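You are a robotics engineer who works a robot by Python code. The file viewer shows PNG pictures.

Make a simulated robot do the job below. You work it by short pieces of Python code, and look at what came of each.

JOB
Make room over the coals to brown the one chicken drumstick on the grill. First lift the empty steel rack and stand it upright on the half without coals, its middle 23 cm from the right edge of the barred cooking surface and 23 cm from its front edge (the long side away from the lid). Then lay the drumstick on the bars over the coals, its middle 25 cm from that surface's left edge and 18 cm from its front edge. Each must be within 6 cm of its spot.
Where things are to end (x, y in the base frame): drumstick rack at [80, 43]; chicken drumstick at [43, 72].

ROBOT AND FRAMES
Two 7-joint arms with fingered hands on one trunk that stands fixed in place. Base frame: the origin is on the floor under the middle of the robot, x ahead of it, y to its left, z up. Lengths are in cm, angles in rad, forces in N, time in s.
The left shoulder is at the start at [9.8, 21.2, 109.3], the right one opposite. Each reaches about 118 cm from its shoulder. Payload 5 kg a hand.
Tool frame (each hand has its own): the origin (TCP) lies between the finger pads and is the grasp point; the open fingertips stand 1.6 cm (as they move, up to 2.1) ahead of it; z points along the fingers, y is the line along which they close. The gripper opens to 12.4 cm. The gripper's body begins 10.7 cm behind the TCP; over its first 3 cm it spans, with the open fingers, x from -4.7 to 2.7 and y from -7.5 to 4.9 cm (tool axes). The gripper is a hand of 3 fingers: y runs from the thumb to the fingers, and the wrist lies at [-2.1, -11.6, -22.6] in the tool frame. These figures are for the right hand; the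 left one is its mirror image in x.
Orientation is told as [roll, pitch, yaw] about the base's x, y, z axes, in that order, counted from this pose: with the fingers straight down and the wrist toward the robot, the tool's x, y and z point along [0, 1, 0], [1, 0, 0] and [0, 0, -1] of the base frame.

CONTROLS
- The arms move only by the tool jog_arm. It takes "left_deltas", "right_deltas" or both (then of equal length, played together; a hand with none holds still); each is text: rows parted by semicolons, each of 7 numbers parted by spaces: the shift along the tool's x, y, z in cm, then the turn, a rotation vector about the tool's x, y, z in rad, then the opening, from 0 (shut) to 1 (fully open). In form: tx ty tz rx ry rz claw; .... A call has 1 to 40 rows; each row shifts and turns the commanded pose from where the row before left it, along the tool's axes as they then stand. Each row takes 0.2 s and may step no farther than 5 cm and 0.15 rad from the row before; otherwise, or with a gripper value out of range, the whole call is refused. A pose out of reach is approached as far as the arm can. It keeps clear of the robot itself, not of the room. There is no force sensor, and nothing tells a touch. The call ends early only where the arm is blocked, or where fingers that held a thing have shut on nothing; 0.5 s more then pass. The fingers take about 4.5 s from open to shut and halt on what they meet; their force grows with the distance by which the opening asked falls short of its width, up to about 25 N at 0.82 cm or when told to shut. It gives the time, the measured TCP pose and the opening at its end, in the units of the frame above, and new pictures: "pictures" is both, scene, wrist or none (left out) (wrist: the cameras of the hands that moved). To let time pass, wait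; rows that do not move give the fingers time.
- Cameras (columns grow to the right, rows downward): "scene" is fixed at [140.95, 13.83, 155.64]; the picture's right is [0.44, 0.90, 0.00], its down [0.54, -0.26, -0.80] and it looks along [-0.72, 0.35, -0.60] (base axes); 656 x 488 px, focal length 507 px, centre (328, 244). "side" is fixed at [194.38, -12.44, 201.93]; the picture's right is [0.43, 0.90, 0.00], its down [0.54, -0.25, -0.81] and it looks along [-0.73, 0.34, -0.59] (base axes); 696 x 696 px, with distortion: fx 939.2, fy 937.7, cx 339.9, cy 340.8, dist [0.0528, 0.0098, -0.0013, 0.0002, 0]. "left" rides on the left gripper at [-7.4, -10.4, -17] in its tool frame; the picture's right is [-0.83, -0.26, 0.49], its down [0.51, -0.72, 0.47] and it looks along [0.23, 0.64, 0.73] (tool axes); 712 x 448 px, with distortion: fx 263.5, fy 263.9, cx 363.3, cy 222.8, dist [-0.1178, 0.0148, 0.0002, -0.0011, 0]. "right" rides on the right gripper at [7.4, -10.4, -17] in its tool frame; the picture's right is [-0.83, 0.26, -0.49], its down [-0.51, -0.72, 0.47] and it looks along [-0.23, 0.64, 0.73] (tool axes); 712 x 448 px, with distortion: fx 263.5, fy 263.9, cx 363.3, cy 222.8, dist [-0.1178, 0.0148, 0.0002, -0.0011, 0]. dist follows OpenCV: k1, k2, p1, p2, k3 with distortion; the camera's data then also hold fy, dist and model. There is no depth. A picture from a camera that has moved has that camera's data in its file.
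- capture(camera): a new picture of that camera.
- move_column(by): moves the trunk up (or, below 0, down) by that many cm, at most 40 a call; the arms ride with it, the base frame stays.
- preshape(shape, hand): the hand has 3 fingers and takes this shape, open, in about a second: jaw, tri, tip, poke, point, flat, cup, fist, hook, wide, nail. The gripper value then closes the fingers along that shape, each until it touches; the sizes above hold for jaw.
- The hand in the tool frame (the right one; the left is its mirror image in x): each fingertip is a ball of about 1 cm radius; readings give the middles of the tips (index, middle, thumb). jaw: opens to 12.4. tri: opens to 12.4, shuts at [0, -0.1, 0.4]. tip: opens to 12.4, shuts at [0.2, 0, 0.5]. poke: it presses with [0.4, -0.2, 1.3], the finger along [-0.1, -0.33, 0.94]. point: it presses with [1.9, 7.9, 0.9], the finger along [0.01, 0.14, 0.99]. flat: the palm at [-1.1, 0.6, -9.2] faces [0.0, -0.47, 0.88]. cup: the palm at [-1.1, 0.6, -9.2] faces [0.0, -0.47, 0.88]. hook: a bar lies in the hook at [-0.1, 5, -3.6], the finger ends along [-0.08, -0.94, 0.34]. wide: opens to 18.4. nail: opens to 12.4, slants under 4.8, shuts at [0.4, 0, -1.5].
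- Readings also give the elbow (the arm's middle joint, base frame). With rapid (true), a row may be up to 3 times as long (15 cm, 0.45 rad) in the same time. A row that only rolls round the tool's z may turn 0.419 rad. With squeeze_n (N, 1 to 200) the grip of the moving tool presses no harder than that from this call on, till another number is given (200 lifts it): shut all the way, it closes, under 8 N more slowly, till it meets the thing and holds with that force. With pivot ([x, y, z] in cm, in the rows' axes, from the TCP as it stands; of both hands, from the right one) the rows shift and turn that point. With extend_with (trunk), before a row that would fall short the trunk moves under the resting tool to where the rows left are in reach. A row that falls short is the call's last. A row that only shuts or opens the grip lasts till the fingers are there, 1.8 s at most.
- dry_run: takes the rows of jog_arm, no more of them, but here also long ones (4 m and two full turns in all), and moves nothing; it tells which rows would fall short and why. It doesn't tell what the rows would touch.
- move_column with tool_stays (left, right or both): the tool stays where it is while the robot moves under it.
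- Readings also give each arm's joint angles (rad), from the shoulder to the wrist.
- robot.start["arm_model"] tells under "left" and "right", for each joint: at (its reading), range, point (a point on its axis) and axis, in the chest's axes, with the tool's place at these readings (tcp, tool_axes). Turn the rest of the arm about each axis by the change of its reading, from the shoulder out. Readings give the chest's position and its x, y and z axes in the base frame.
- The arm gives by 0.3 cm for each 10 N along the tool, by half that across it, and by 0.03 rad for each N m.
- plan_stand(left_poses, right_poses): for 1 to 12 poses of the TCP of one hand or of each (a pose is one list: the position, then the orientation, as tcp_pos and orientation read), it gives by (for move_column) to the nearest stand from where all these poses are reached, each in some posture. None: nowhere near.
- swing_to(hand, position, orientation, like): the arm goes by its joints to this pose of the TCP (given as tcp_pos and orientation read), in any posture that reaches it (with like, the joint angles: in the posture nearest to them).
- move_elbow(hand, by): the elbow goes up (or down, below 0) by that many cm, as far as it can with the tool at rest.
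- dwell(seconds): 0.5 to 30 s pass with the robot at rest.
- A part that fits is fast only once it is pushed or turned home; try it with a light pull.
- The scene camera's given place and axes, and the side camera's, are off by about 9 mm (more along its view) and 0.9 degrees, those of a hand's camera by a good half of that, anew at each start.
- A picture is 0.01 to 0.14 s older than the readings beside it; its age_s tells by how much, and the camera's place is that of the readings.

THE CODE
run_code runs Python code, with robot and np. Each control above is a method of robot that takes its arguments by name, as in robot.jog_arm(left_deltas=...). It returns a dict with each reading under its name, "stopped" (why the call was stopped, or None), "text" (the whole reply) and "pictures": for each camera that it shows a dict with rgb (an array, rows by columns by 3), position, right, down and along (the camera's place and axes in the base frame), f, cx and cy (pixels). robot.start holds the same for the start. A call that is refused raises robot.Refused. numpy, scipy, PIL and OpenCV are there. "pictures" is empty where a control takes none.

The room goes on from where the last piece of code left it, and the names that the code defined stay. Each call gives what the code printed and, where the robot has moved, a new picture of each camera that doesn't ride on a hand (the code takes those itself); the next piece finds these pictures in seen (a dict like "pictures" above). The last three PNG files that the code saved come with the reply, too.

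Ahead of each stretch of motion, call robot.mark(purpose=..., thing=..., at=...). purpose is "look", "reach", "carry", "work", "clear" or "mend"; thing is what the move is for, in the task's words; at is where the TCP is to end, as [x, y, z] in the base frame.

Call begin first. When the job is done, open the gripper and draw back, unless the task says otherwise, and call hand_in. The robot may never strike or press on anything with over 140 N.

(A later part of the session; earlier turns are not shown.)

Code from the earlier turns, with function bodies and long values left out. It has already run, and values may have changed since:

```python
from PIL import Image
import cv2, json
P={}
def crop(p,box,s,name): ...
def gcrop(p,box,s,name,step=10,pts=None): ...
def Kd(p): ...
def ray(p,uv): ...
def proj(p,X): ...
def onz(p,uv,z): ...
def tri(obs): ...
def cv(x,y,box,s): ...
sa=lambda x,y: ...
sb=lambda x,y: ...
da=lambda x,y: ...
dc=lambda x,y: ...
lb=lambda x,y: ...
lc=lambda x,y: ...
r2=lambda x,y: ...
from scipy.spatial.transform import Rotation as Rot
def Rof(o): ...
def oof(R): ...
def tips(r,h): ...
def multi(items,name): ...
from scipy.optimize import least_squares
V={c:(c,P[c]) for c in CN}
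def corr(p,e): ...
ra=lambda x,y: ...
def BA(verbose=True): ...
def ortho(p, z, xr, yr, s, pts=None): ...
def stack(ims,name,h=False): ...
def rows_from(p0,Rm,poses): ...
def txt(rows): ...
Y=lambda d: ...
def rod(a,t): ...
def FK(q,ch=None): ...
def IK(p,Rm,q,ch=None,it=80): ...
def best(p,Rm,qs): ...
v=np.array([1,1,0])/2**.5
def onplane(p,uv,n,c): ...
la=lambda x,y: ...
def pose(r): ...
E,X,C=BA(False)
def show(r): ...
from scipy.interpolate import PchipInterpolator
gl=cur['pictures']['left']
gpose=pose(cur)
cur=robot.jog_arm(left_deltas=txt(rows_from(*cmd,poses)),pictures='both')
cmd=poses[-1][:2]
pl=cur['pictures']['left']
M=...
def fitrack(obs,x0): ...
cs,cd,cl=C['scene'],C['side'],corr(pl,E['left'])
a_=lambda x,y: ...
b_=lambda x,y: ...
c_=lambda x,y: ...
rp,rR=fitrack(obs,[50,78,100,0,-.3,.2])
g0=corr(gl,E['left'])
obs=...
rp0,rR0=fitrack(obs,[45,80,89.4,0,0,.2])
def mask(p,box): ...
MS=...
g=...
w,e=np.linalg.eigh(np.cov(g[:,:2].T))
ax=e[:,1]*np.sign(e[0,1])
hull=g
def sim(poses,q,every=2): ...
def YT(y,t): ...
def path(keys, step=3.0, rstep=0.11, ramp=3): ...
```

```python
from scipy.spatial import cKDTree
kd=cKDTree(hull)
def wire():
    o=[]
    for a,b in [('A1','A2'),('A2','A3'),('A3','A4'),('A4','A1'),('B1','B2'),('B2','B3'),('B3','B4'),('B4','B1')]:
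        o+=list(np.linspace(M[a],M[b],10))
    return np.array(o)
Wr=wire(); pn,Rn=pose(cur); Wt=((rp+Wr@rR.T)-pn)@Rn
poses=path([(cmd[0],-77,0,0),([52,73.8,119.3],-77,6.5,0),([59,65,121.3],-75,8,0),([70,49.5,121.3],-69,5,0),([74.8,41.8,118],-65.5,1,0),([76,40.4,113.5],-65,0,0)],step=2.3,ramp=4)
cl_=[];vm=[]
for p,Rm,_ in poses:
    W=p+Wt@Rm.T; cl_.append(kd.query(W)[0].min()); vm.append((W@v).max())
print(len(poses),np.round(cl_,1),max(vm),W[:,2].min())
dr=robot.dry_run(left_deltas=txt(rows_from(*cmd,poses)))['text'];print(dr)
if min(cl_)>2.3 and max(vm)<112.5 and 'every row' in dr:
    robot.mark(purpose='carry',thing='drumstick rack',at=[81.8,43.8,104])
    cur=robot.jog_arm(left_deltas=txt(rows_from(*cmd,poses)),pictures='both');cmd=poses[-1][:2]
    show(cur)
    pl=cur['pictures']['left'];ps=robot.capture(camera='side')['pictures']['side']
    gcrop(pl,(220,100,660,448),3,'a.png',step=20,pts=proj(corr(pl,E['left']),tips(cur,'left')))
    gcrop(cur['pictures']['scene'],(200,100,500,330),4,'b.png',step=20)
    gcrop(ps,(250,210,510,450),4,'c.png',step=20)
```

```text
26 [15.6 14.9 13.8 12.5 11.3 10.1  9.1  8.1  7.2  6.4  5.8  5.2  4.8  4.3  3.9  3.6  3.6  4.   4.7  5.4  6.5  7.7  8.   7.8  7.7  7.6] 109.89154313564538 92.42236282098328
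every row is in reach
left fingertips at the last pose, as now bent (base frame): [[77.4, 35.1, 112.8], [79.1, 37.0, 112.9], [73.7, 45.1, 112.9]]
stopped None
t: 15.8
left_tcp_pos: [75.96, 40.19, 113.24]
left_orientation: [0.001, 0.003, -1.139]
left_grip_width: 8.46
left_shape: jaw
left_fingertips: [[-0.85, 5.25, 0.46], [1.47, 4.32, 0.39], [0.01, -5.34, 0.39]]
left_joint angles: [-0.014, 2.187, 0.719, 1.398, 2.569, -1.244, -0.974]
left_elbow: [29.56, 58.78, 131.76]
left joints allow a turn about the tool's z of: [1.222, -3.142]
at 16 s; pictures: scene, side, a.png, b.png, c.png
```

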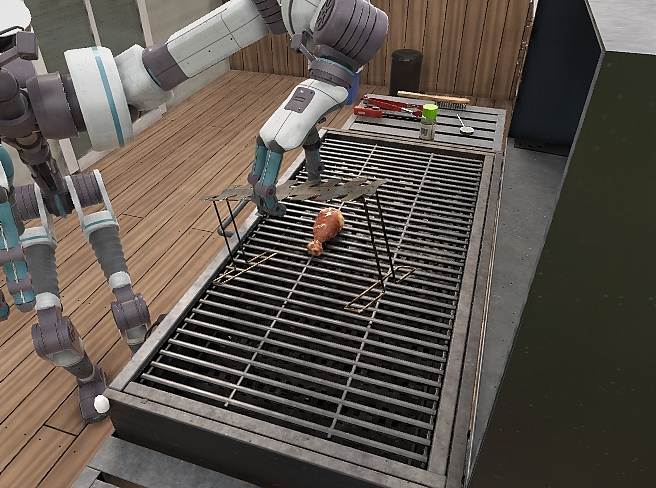

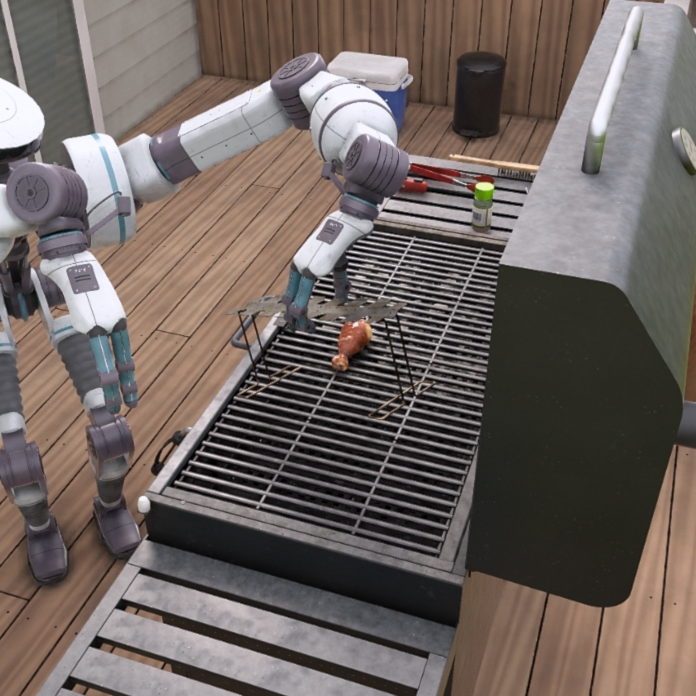

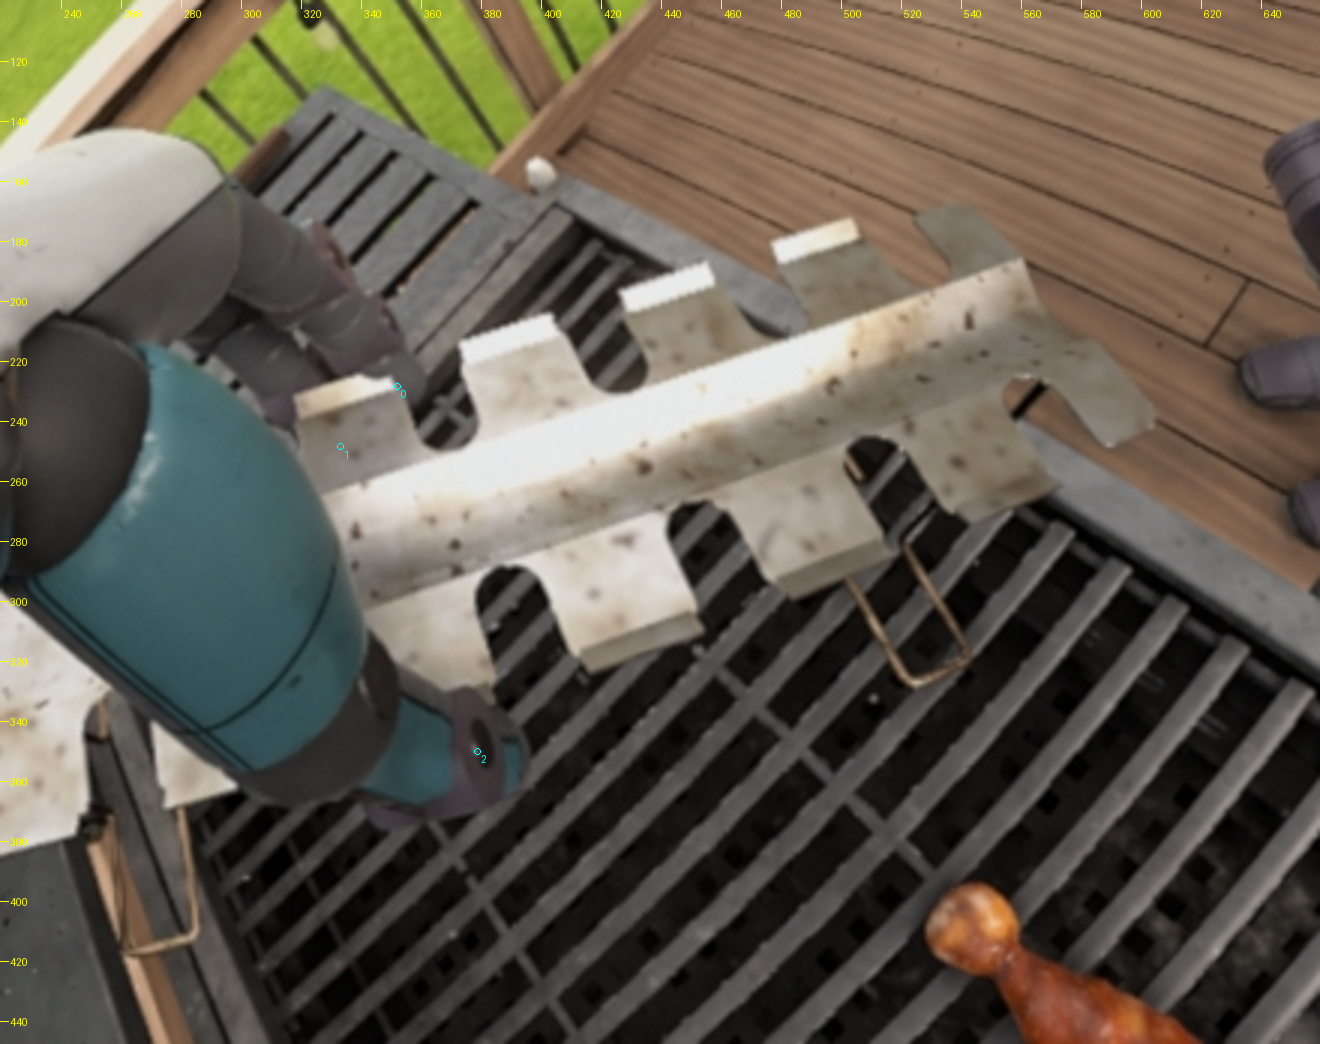

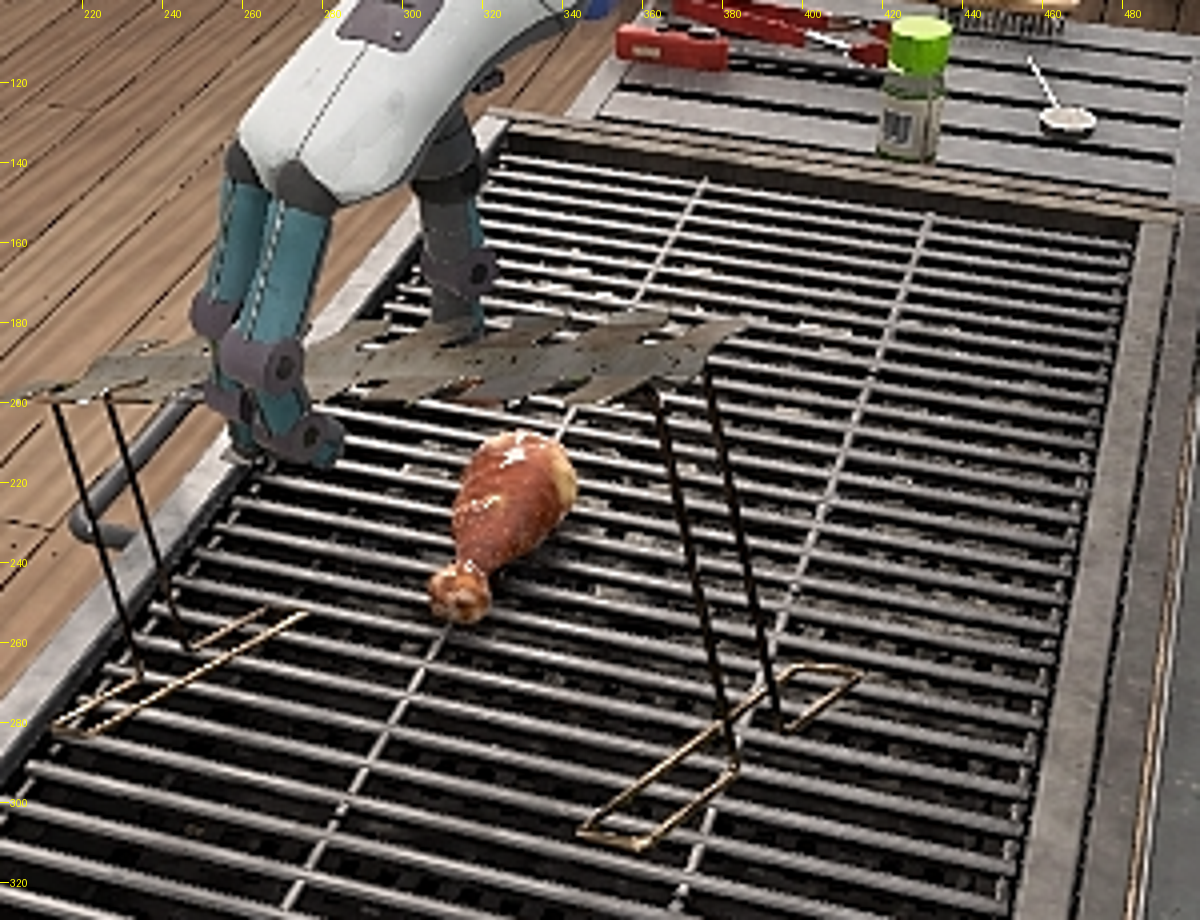

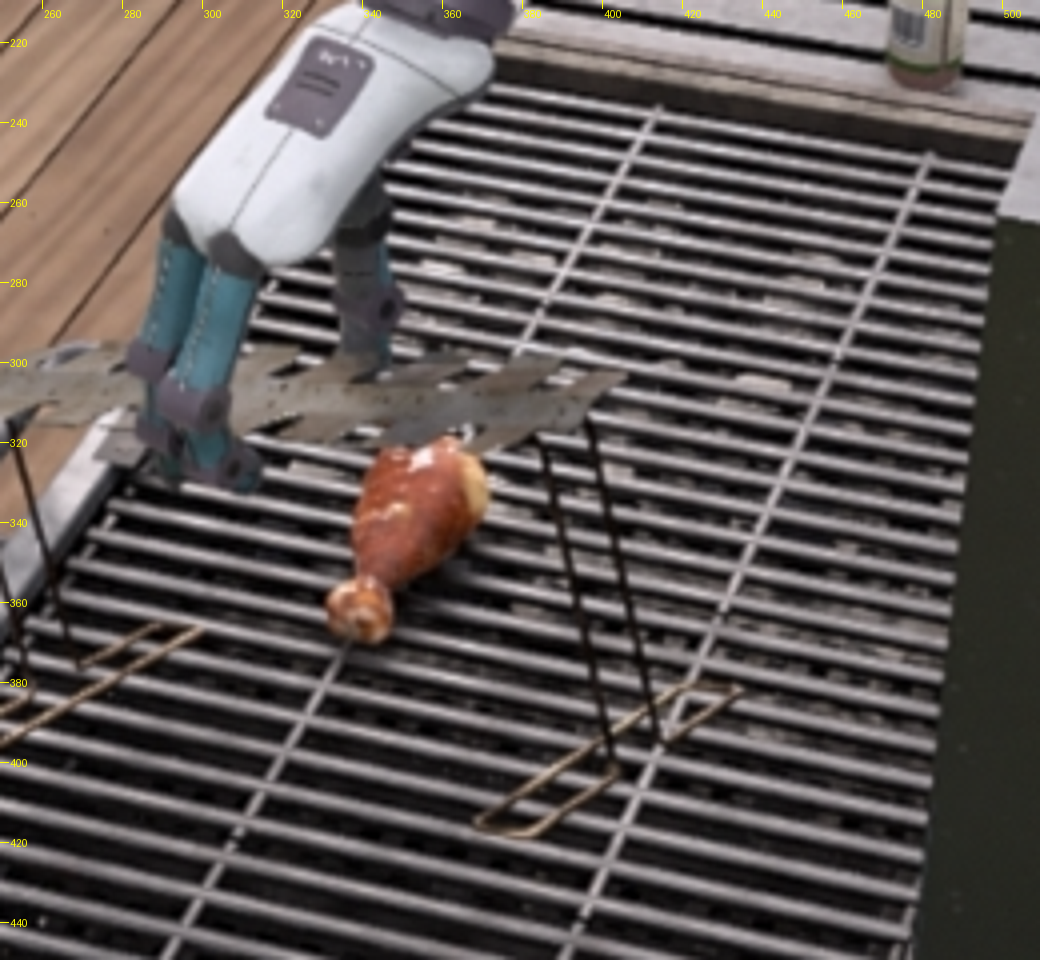

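```python
cl=corr(pl,E['left']);V['l2']=('left',pl)
a_=lambda x,y:cv(x,y,(200,100),4);b_=lambda x,y:cv(x,y,(250,210),4);c_=lambda x,y:cv(x,y,(220,100),3)
obs=[(cs,'A1',a_(51,726)),(cs,'A2',a_(84,735)),(cs,'A3',a_(309,612)),(cs,'A4',a_(272,606)),(cs,'B1',a_(578,833)),(cs,'B2',a_(642,847)),(cs,'B3',a_(866,673)),(cs,'B4',a_(795,665)),(cs,'Al1',a_(141,678)),(cs,'Al2',a_(190,650)),(cs,'Bl1',a_(738,768)),(cs,'Bl2',a_(784,733)),
(cd,'A3',b_(205,628)),(cd,'A4',b_(160,625)),(cd,'B1',b_(476,824)),(cd,'B2',b_(526,835)),(cd,'B3',b_(742,690)),(cd,'B4',b_(688,684)),
(cl,'A3',c_(912,686)),(cl,'A4',c_(970,660)),(cl,'B3',c_(124,953)),(cl,'B4',c_(197,938)),(cl,'tF1',c_(704,634)),(cl,'tF2',c_(592,674)),(cl,'tF4',c_(792,600)),(cl,'tF5',c_(895,560))]
rp,rR=fitrack(obs,[80,41,100,0,-.3,.4])
pn,Rn=pose(cur)
print('tips in rack',(tips(cur,'left')-rp)@rR,'tcp',(pn-rp)@rR)
tR=rR.T@Rn; tp=(pn-rp)@rR
rpy=Rot.from_matrix(rR).as_euler('xyz')
Rend=Rot.from_euler('xyz',[np.radians(-1),0,rpy[2]]).as_matrix()
Am=np.array([-17.65,0,0]);Aend=np.array([80,43,89.3])+Rend@Am; Anow=rp+rR@Am;print(Anow,Aend)
poses=[]
for sa_,sr in [(.12,.01),(.35,.04),(.62,.1),(.85,.2),(.96,.32),(1,.45),(1,.58),(1,.71),(1,.83),(1,.92),(1,.98),(1,1)]:
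    Rk=Rot.from_euler('xyz',[rpy[0]+(np.radians(-1)-rpy[0])*sa_,rpy[1]*(1-sr),rpy[2]]).as_matrix()
    A=Anow+(Aend-Anow)*sa_
    poses.append((A+Rk@(tp-Am),Rk@tR,0))
for p,Rm,_ in poses: print(p.round(2),np.degrees(oof(Rm)).round(1))
sim(poses,cur['left_joint angles'],4)
print(robot.dry_run(left_deltas=txt(rows_from(*cmd,poses)))['text'])
```

```text
pos [79.668 40.32  99.246] rpy [ -4.938 -21.252  24.604] res [-0.4  0.7  0.2  0.2 -0.9  0.  -0.7  0.6  0.4 -0.3 -0.1 -0.8 -1.3 -0.1  1.5  0.3 -0.6  0.4 -0.1  0.5 -1.4  1.3 -0.2  0.1 -1.3  0.1 -0.1 -0.3 -0.7  0.6  0.
 -0.1 -0.4  0.3 -0.1  0.2  0.4  0.5  0.6  0.5 -0.7  1.4 -2.4  0.5 -0.3  0.  -1.   0.4  0.3  0.1  0.5 -0.2]
A1 [67.4 27.1 93.4] A2 [69.8 28.2 94.4] A3 [64.4 40.9 93.3] A4 [62.  39.8 92.3] B1 [ 94.9  39.7 105.2] B2 [ 97.3  40.8 106.2] B3 [ 92.   53.5 105.1] B4 [ 89.6  52.4 104.1] 
tips in rack [[ 0.927 -5.028 13.761]
 [ 3.115 -4.03  13.075]
 [ 1.742  5.542 14.467]] tcp [ 1.88   0.191 14.354]
[64.712 33.471 92.848] [63.952 35.652 89.3  ]
[ 75.98  40.37 112.78] [ -0.2   0.6 -65.1]
[ 76.1   40.76 111.83] [ -0.8   1.5 -64.8]
[ 76.41  41.29 110.59] [ -2.    2.5 -64.5]
[ 76.99  41.89 109.26] [ -4.2   3.4 -64.3]
[ 77.72  42.38 108.21] [ -6.7   3.8 -64.3]
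[ 78.51  42.81 107.31] [ -9.5   4.  -64.5]
[ 79.29  43.16 106.5 ] [-12.2   4.1 -64.7]
[ 80.02  43.5  105.66] [-15.    4.1 -64.9]
[ 80.67  43.79 104.85] [-17.6   4.1 -65.1]
[ 81.13  44.   104.22] [-19.5   4.1 -65.2]
[ 81.43  44.14 103.79] [-20.8   4.1 -65.3]
[ 81.53  44.18 103.65] [-21.2   4.1 -65.3]
[ 76.   40.4 112.8] True [-0.02  2.19  0.71  1.4   2.57 -1.24 -0.97] [ 30.  59. 131.] cam 8.5
[ 77.7  42.4 108.2] True [-0.13  2.24  0.7   1.27  2.62 -1.32 -1.  ] [ 34.  57. 130.] cam 7.9
[ 80.7  43.8 104.9] True [-0.34  2.35  0.74  0.99  2.76 -1.51 -1.06] [ 40.  54. 127.] cam 6.2
[ 81.5  44.2 103.6] True [-0.41  2.39  0.75  0.88  2.8  -1.59 -1.07] [ 43.  52. 126.] cam 5.5
every row is in reach
left fingertips at the last pose, as now bent (base frame): [[82.7, 38.9, 102.9], [84.4, 40.8, 102.2], [79.1, 49.0, 103.5]]
at 16 s; pictures: scene, side
```

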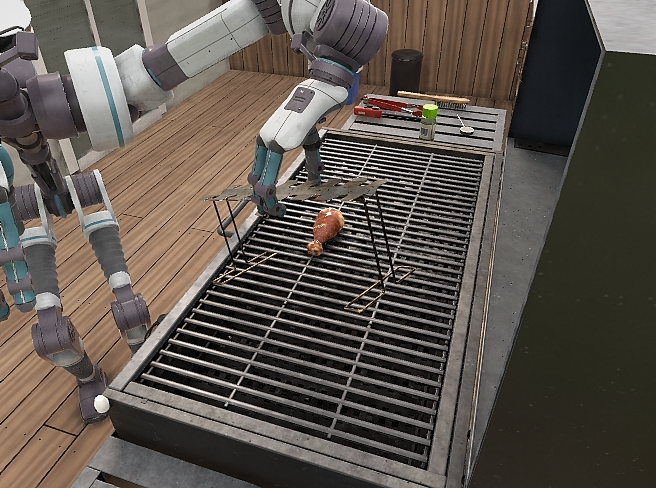

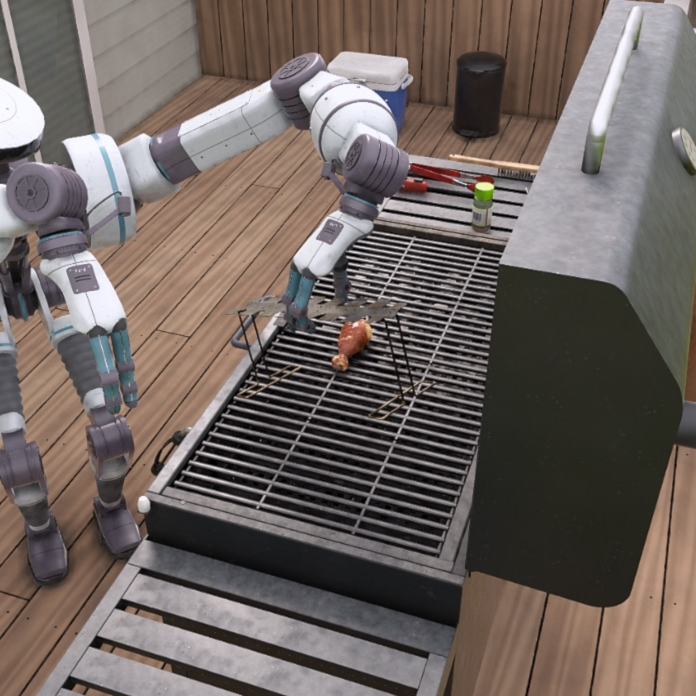

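```python
poses=[]
for sa_,sr in [(.12,0),(.38,.01),(.66,.03),(.88,.07),(.98,.15),(1,.27),(1,.4),(1,.53),(1,.66),(1,.78),(1,.88),(1,.95),(1,.99),(1,1)]:
    Rk=Rot.from_euler('xyz',[rpy[0]+(np.radians(-1)-rpy[0])*sa_,rpy[1]*(1-sr),rpy[2]]).as_matrix()
    A=Anow+(Aend-Anow)*sa_
    poses.append((A+Rk@(tp-Am),Rk@tR,0))
robot.mark(purpose='carry',thing='drumstick rack',at=[float(a) for a in poses[-1][0]])
cur=robot.jog_arm(left_deltas=txt(rows_from(*cmd,poses)),pictures='both');cmd=poses[-1][:2]
show(cur)
pl=cur['pictures']['left'];ps=robot.capture(camera='side')['pictures']['side']
Q=np.array([80,43,89.35])+np.array([M[k] for k in list(M)[:8]])@Rend.T
gcrop(pl,(220,100,660,448),3,'a.png',step=20,pts=proj(corr(pl,E['left']),Q))
gcrop(cur['pictures']['scene'],(190,170,450,400),4,'b.png',step=20,pts=proj(cs,Q))
gcrop(ps,(215,290,475,510),4,'c.png',step=20,pts=proj(cd,Q))
```

```text
stopped None
t: 19.0
left_tcp_pos: [81.5, 44.13, 103.55]
left_orientation: [-0.364, 0.081, -1.145]
left_grip_width: 8.25
left_shape: jaw
left_fingertips: [[-0.67, 5.35, 0.46], [1.47, 4.32, 0.39], [-0.02, -5.27, 0.4]]
left_joint angles: [-0.511, 2.328, 1.035, 0.887, 2.585, -1.63, -0.981]
left_elbow: [42.27, 53.78, 122.43]
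left joints allow a turn about the tool's z of: [0.349, -2.793]
at 19 s; pictures: scene, side, a.png, b.png, c.png
```

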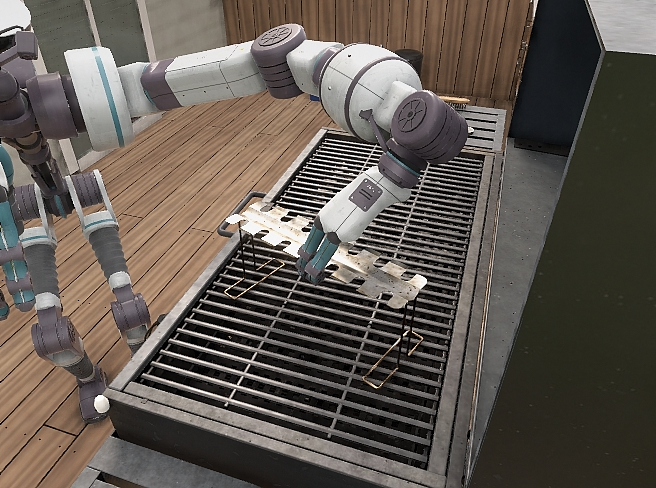

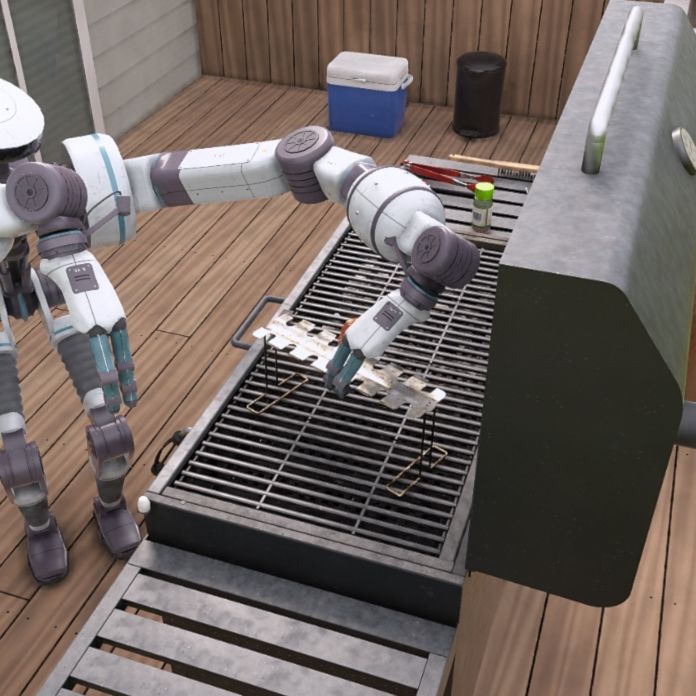

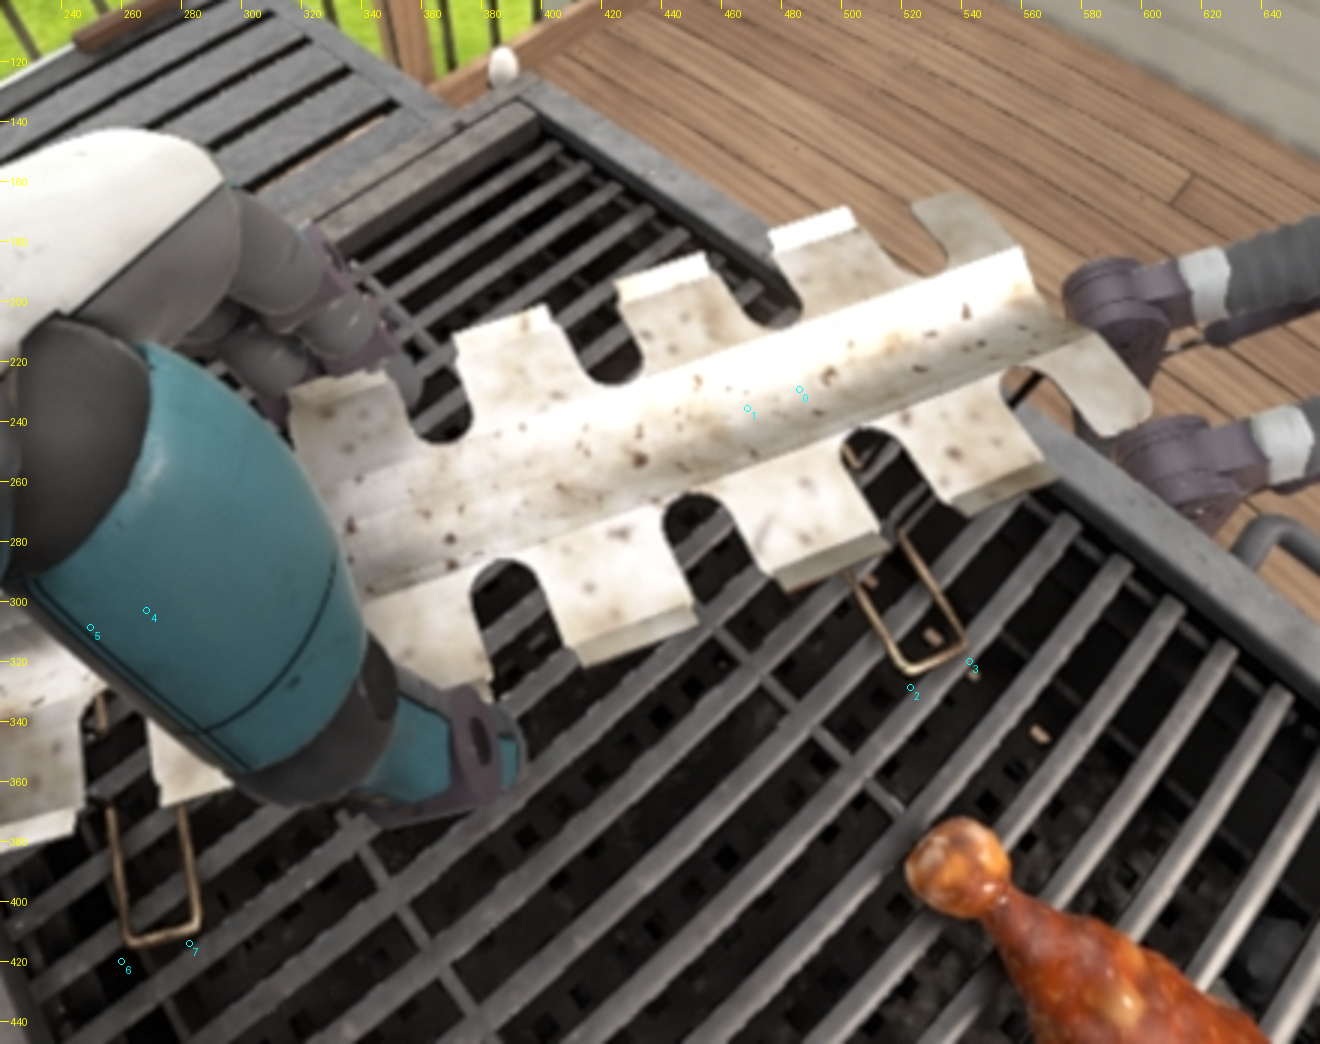

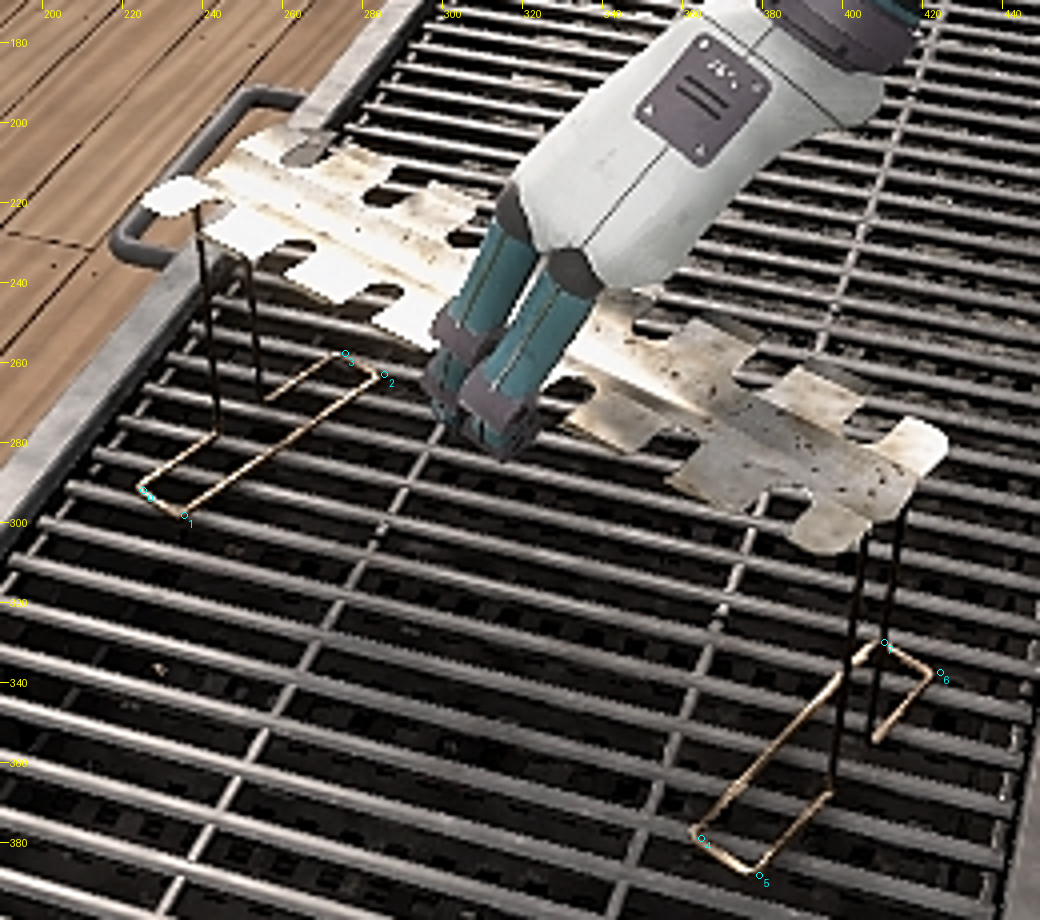

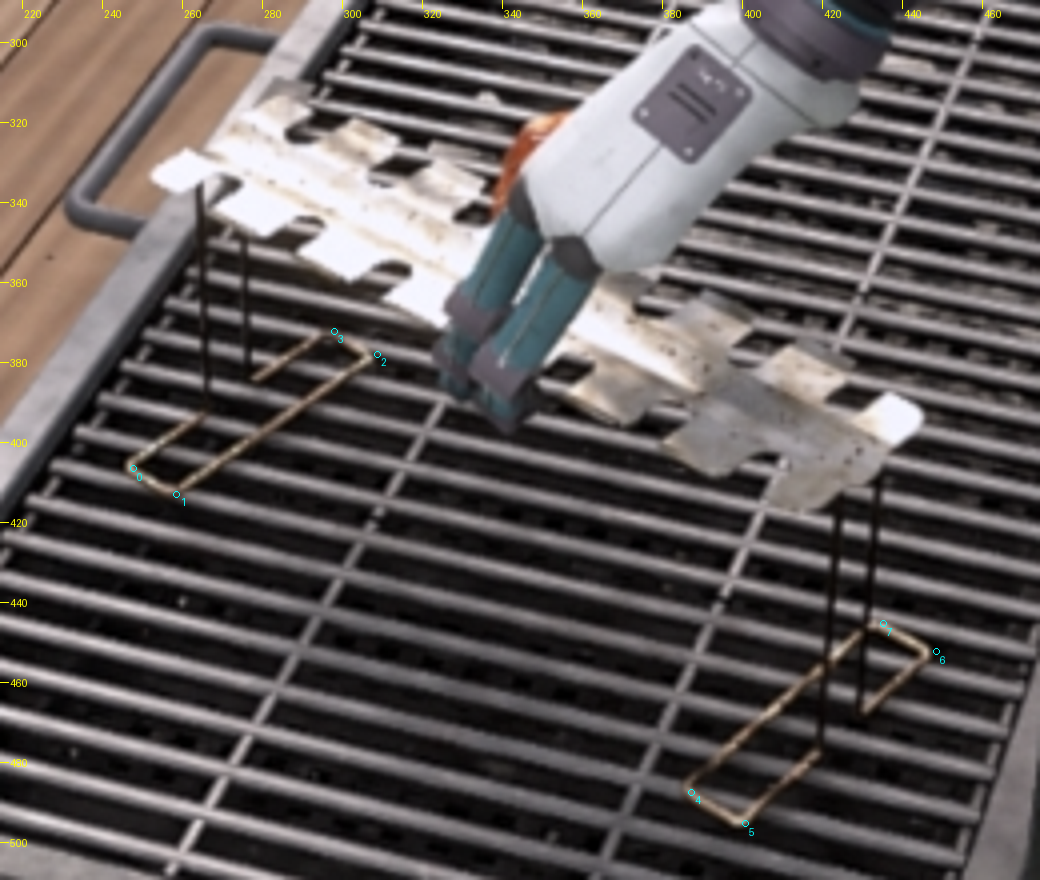

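```python
V['l3']=('left',pl)
robot.mark(purpose='clear',thing='drumstick rack',at=[82,45,112])
cur=robot.jog_arm(left_deltas='0 0 0 0 0 0 1',pictures='wrist');show(cur)
pl=cur['pictures']['left']
gcrop(pl,(220,100,660,448),2,'a.png',step=20,pts=proj(corr(pl,E['left']),Q))
for k in ['l2','l3']: C[k]=corr(V[k][1],E['left'])
MS['l2']=mask(V['l2'][1],(520,385,660,448));MS['l3']=mask(V['l3'][1],(515,365,670,448))
g=hull.copy()
for c in ['l2','l3']:
    uv=proj(C[c],g).round().astype(int); out=uv[:,1]>=447; m=cv2.dilate(MS[c],np.ones((3,3),np.uint8))
    g=g[out|(m[np.minimum(uv[:,1],447),np.minimum(uv[:,0],711)]>0)]
print(g.mean(0),len(g),len(hull))
da_=np.array([np.cos(np.radians(-45)),np.sin(np.radians(-45)),0]);db_=np.array([-da_[1],da_[0],0]);c0=np.array([58,55,0])
a=(g-c0)@da_;b=(g-c0)@db_
for s in np.arange(-8,10,1.):
    k=np.abs(a-s)<.25
    if k.sum()>3: print(s,'b',b[k].min().round(1),b[k].max().round(1),'mean',b[k].mean().round(2),'z',g[k,2].min().round(1),g[k,2].max().round(1),g[k,2].mean().round(1))
stack([ortho(C[c],92,(48,70),(44,66),18) for c in ['side','left','l3']],'b.png',True)
```

```text
stopped None
t: 21.1
left_tcp_pos: [81.28, 44.11, 103.44]
left_orientation: [-0.364, 0.079, -1.145]
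left_grip_width: 12.41
left_shape: jaw
left_fingertips: [[-0.8, 7.24, 0.41], [1.56, 7.19, 0.51], [-0.02, -7.3, 0.16]]
left_joint angles: [-0.513, 2.327, 1.035, 0.888, 2.588, -1.627, -0.983]
left_elbow: [42.53, 54.09, 122.01]
left joints allow a turn about the tool's z of: [0.349, -2.793]
[58.223 54.826 91.398] 36203 37045
-6.0 b -1.0 -0.4 mean -0.75 z 91.7 92.5 92.1
-5.0 b -2.5 2.5 mean 0.08 z 88.5 93.3 91.0
-4.0 b -3.0 3.1 mean 0.25 z 88.5 93.9 91.0
-3.0 b -3.1 3.4 mean 0.29 z 88.5 94.5 91.3
-2.0 b -3.3 3.7 mean 0.26 z 88.5 95.3 91.6
-1.0 b -3.1 3.7 mean 0.12 z 88.5 95.7 91.7
0.0 b -3.0 3.5 mean 0.03 z 88.5 95.9 91.7
1.0 b -2.8 3.4 mean -0.15 z 88.5 95.9 91.6
2.0 b -2.4 2.7 mean -0.22 z 88.5 95.9 91.6
3.0 b -2.1 2.3 mean -0.33 z 88.5 95.5 91.6
4.0 b -1.8 1.6 mean -0.32 z 88.5 94.9 91.3
5.0 b -1.1 1.0 mean -0.18 z 88.5 95.1 91.3
6.0 b -1.7 1.1 mean -0.04 z 88.5 94.5 91.1
7.0 b -1.8 1.6 mean 0.01 z 88.5 94.1 90.8
8.0 b -1.6 1.6 mean 0.02 z 89.1 92.9 90.8
9.0 b -0.8 0.8 mean -0.01 z 89.9 91.3 90.5
at 21 s; pictures: scene, side, a.png, b.png
```

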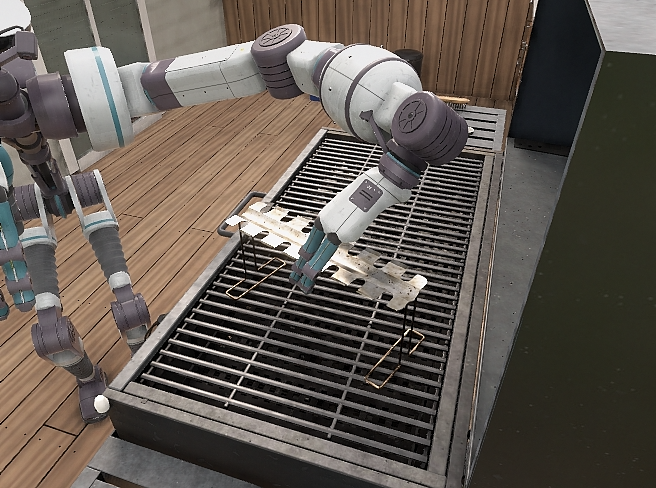

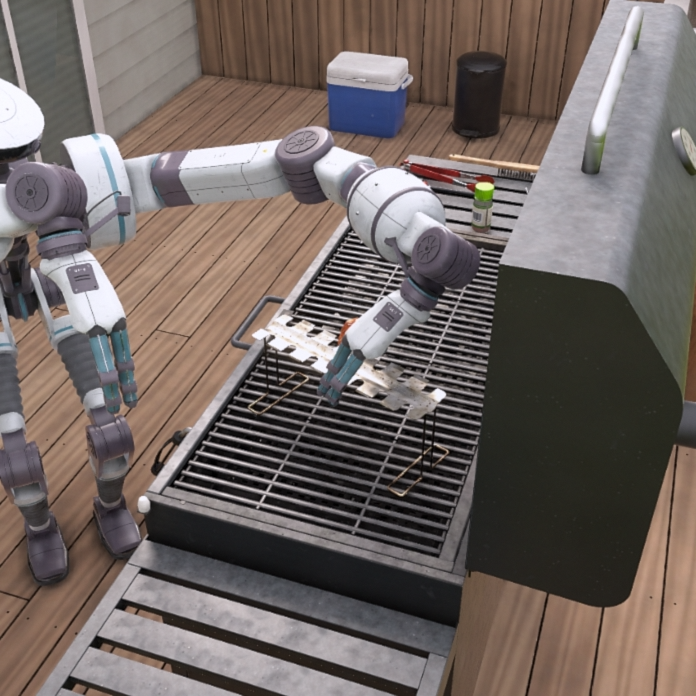

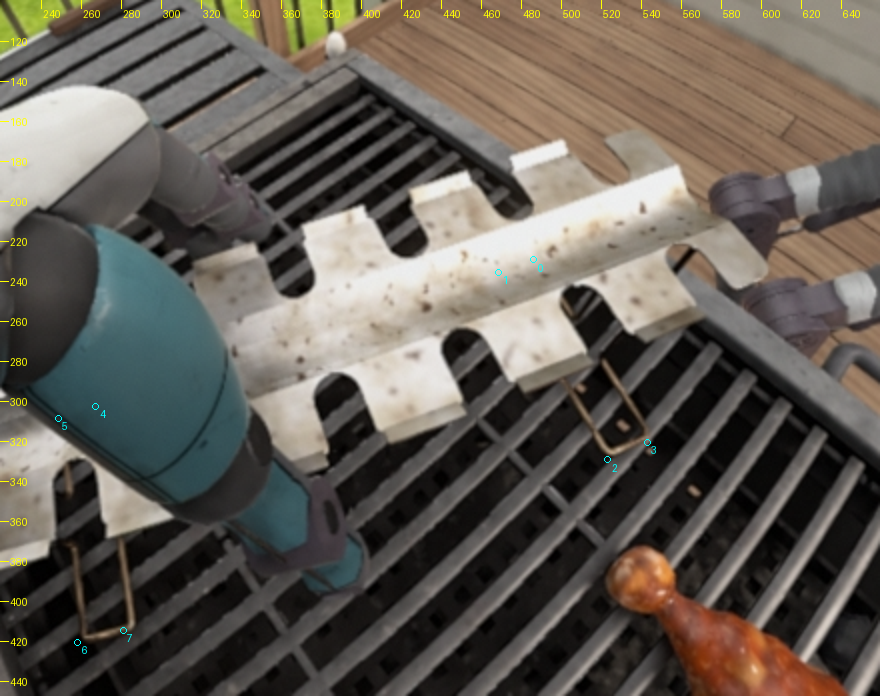

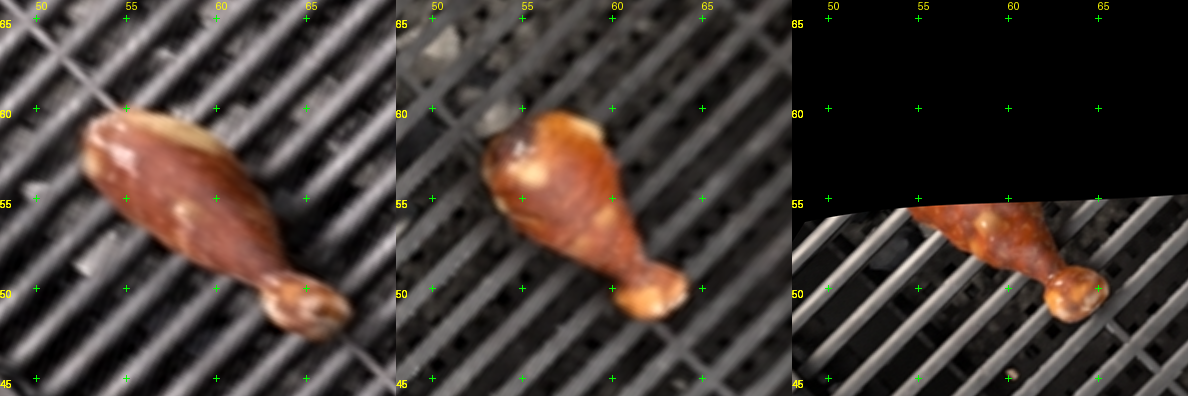

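```python
def path2(keys,step=3.2,rstep=.115,ramp=3):
    # keys: (pos, rpy deg, grip)
    K=np.array([list(k[0])+list(k[1])+[k[2]] for k in keys],float)
    d=np.maximum(np.linalg.norm(np.diff(K[:,:3],axis=0),axis=1)/step,np.linalg.norm(np.radians(np.diff(K[:,3:6],axis=0)),axis=1)/rstep)
    s=np.r_[0,np.cumsum(d)]; f=PchipInterpolator(s,K)
    n=int(np.ceil(s[-1]))+ramp-1; w=np.minimum(1,np.minimum(np.arange(1,n+1),np.arange(n,0,-1))/ramp); t=np.cumsum(w)/w.sum()*s[-1]
    return [(x[:3],Rof(np.radians(x[3:6])),float(np.clip(x[6],0,1))) for x in f(np.minimum(t,s[-1]))]
o0=np.degrees(oof(cmd[1]))
poses=path2([(cmd[0],o0,1),(cmd[0]+[0,0,5],o0+[3,-.5,0],1),([79,45.5,112],[-10,2,-54],1),([68,52,112],[-2,0,-8],.92),([59,55.6,107],[0,0,35],.86),([57.3,55.9,100],[0,0,45],.85)])
rows=np.array(rows_from(*cmd,poses));print(len(rows),np.linalg.norm(rows[:,:3],axis=1).max(),np.linalg.norm(rows[:,3:6],axis=1).max())
rest=path2([([57.3,55.9,100],[0,0,45],.85),([57.3,55.9,91.7],[0,0,45],.85)])+path2([([57.3,55.9,91.7],[0,0,45],.85),([50,64,98],[0,0,45],.85),([42,73,92],[0,0,45],.85)])
sim(poses+rest,cur['left_joint angles'],4)
dr=robot.dry_run(left_deltas=txt(rows_from(*cmd,poses+rest[1::2]+rest[-1:])))['text'];print(dr)
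if 'every row' in dr:
    robot.mark(purpose='reach',thing='chicken drumstick',at=[57.3,55.9,91.7])
    cur=robot.jog_arm(left_deltas=txt(rows),pictures='both');cmd=poses[-1][:2];show(cur)
    pl=cur['pictures']['left'];V['l4']=('left',pl);C['l4']=corr(pl,E['left'])
    Image.fromarray(pl['rgb']).resize((1424,896),Image.LANCZOS).save('a.png')
    T=tips(cur,'left')
    stack([ortho(C[c],91.7,(46,70),(44,68),18,list(T)+[pose(cur)[0]]) for c in ['side','left','l4']],'b.png',True)
```

```text
22 2.954026782452445 0.12110199661795899
[ 81.5  44.2 104.9] True [-0.5   2.33  1.04  0.87  2.59 -1.64 -0.98] [ 42.  54. 123.] cam 5.6
[ 78.7  45.7 112. ] True [-0.25  2.15  1.    1.18  2.44 -1.4  -0.75] [ 33.  59. 126.] cam 8.4
[ 72.7  49.4 112. ] True [ 0.04  1.91  0.85  1.56  2.07 -1.19 -0.23] [ 22.  65. 123.] cam 10.9
[ 66.6  52.7 111.9] True [ 0.27  1.73  0.78  1.82  1.64 -1.31  0.36] [ 16.  68. 118.] cam 10.8
[ 60.9  55.1 109.1] True [ 0.36  1.6   0.77  2.02  1.31 -1.59  0.84] [ 13.  69. 112.] cam 9.7
[ 57.5  55.9 101.2] True [ 0.31  1.48  0.72  2.17  1.1  -1.75  1.16] [ 12.  69. 107.] cam 8.8
[57.3 55.9 94.5] True [ 0.25  1.41  0.67  2.21  0.98 -1.7   1.21] [ 10.  69. 103.] cam 8.3
[55.6 57.7 94.2] True [ 0.24  1.33  0.72  2.22  0.95 -1.73  1.12] [  9.  68. 100.] cam 8.9
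[48.9 65.2 97.9] True [ 0.25  1.15  0.98  2.18  0.94 -1.87  0.81] [ 5. 66. 93.] cam 10.5
[42.6 72.3 92.9] True [ 0.18  0.95  1.13  2.14  0.86 -1.81  0.55] [ 0. 62. 86.] cam 11.0
[42. 73. 92.] True [ 0.17  0.93  1.14  2.14  0.86 -1.79  0.53] [-0. 61. 85.] cam 11.0
every row is in reach
left fingertips at the last pose, as now bent (base frame): [[47.7, 77.6, 91.7], [46.0, 79.3, 91.6], [36.9, 68.0, 91.8]]
stopped None
t: 26.0
left_tcp_pos: [57.06, 55.73, 99.94]
left_orientation: [0.004, -0.005, 0.78]
left_grip_width: 10.55
left_shape: jaw
left_fingertips: [[-0.8, 6.17, 0.5], [1.48, 6.23, 0.54], [0.06, -6.37, 0.32]]
left_joint angles: [0.166, 1.478, 0.833, 2.19, 1.079, -1.735, 1.197]
left_elbow: [10.9, 69.22, 106.68]
left joints allow a turn about the tool's z of: [4.014, -2.269]
at 26 s; pictures: scene, side, a.png, b.png
```

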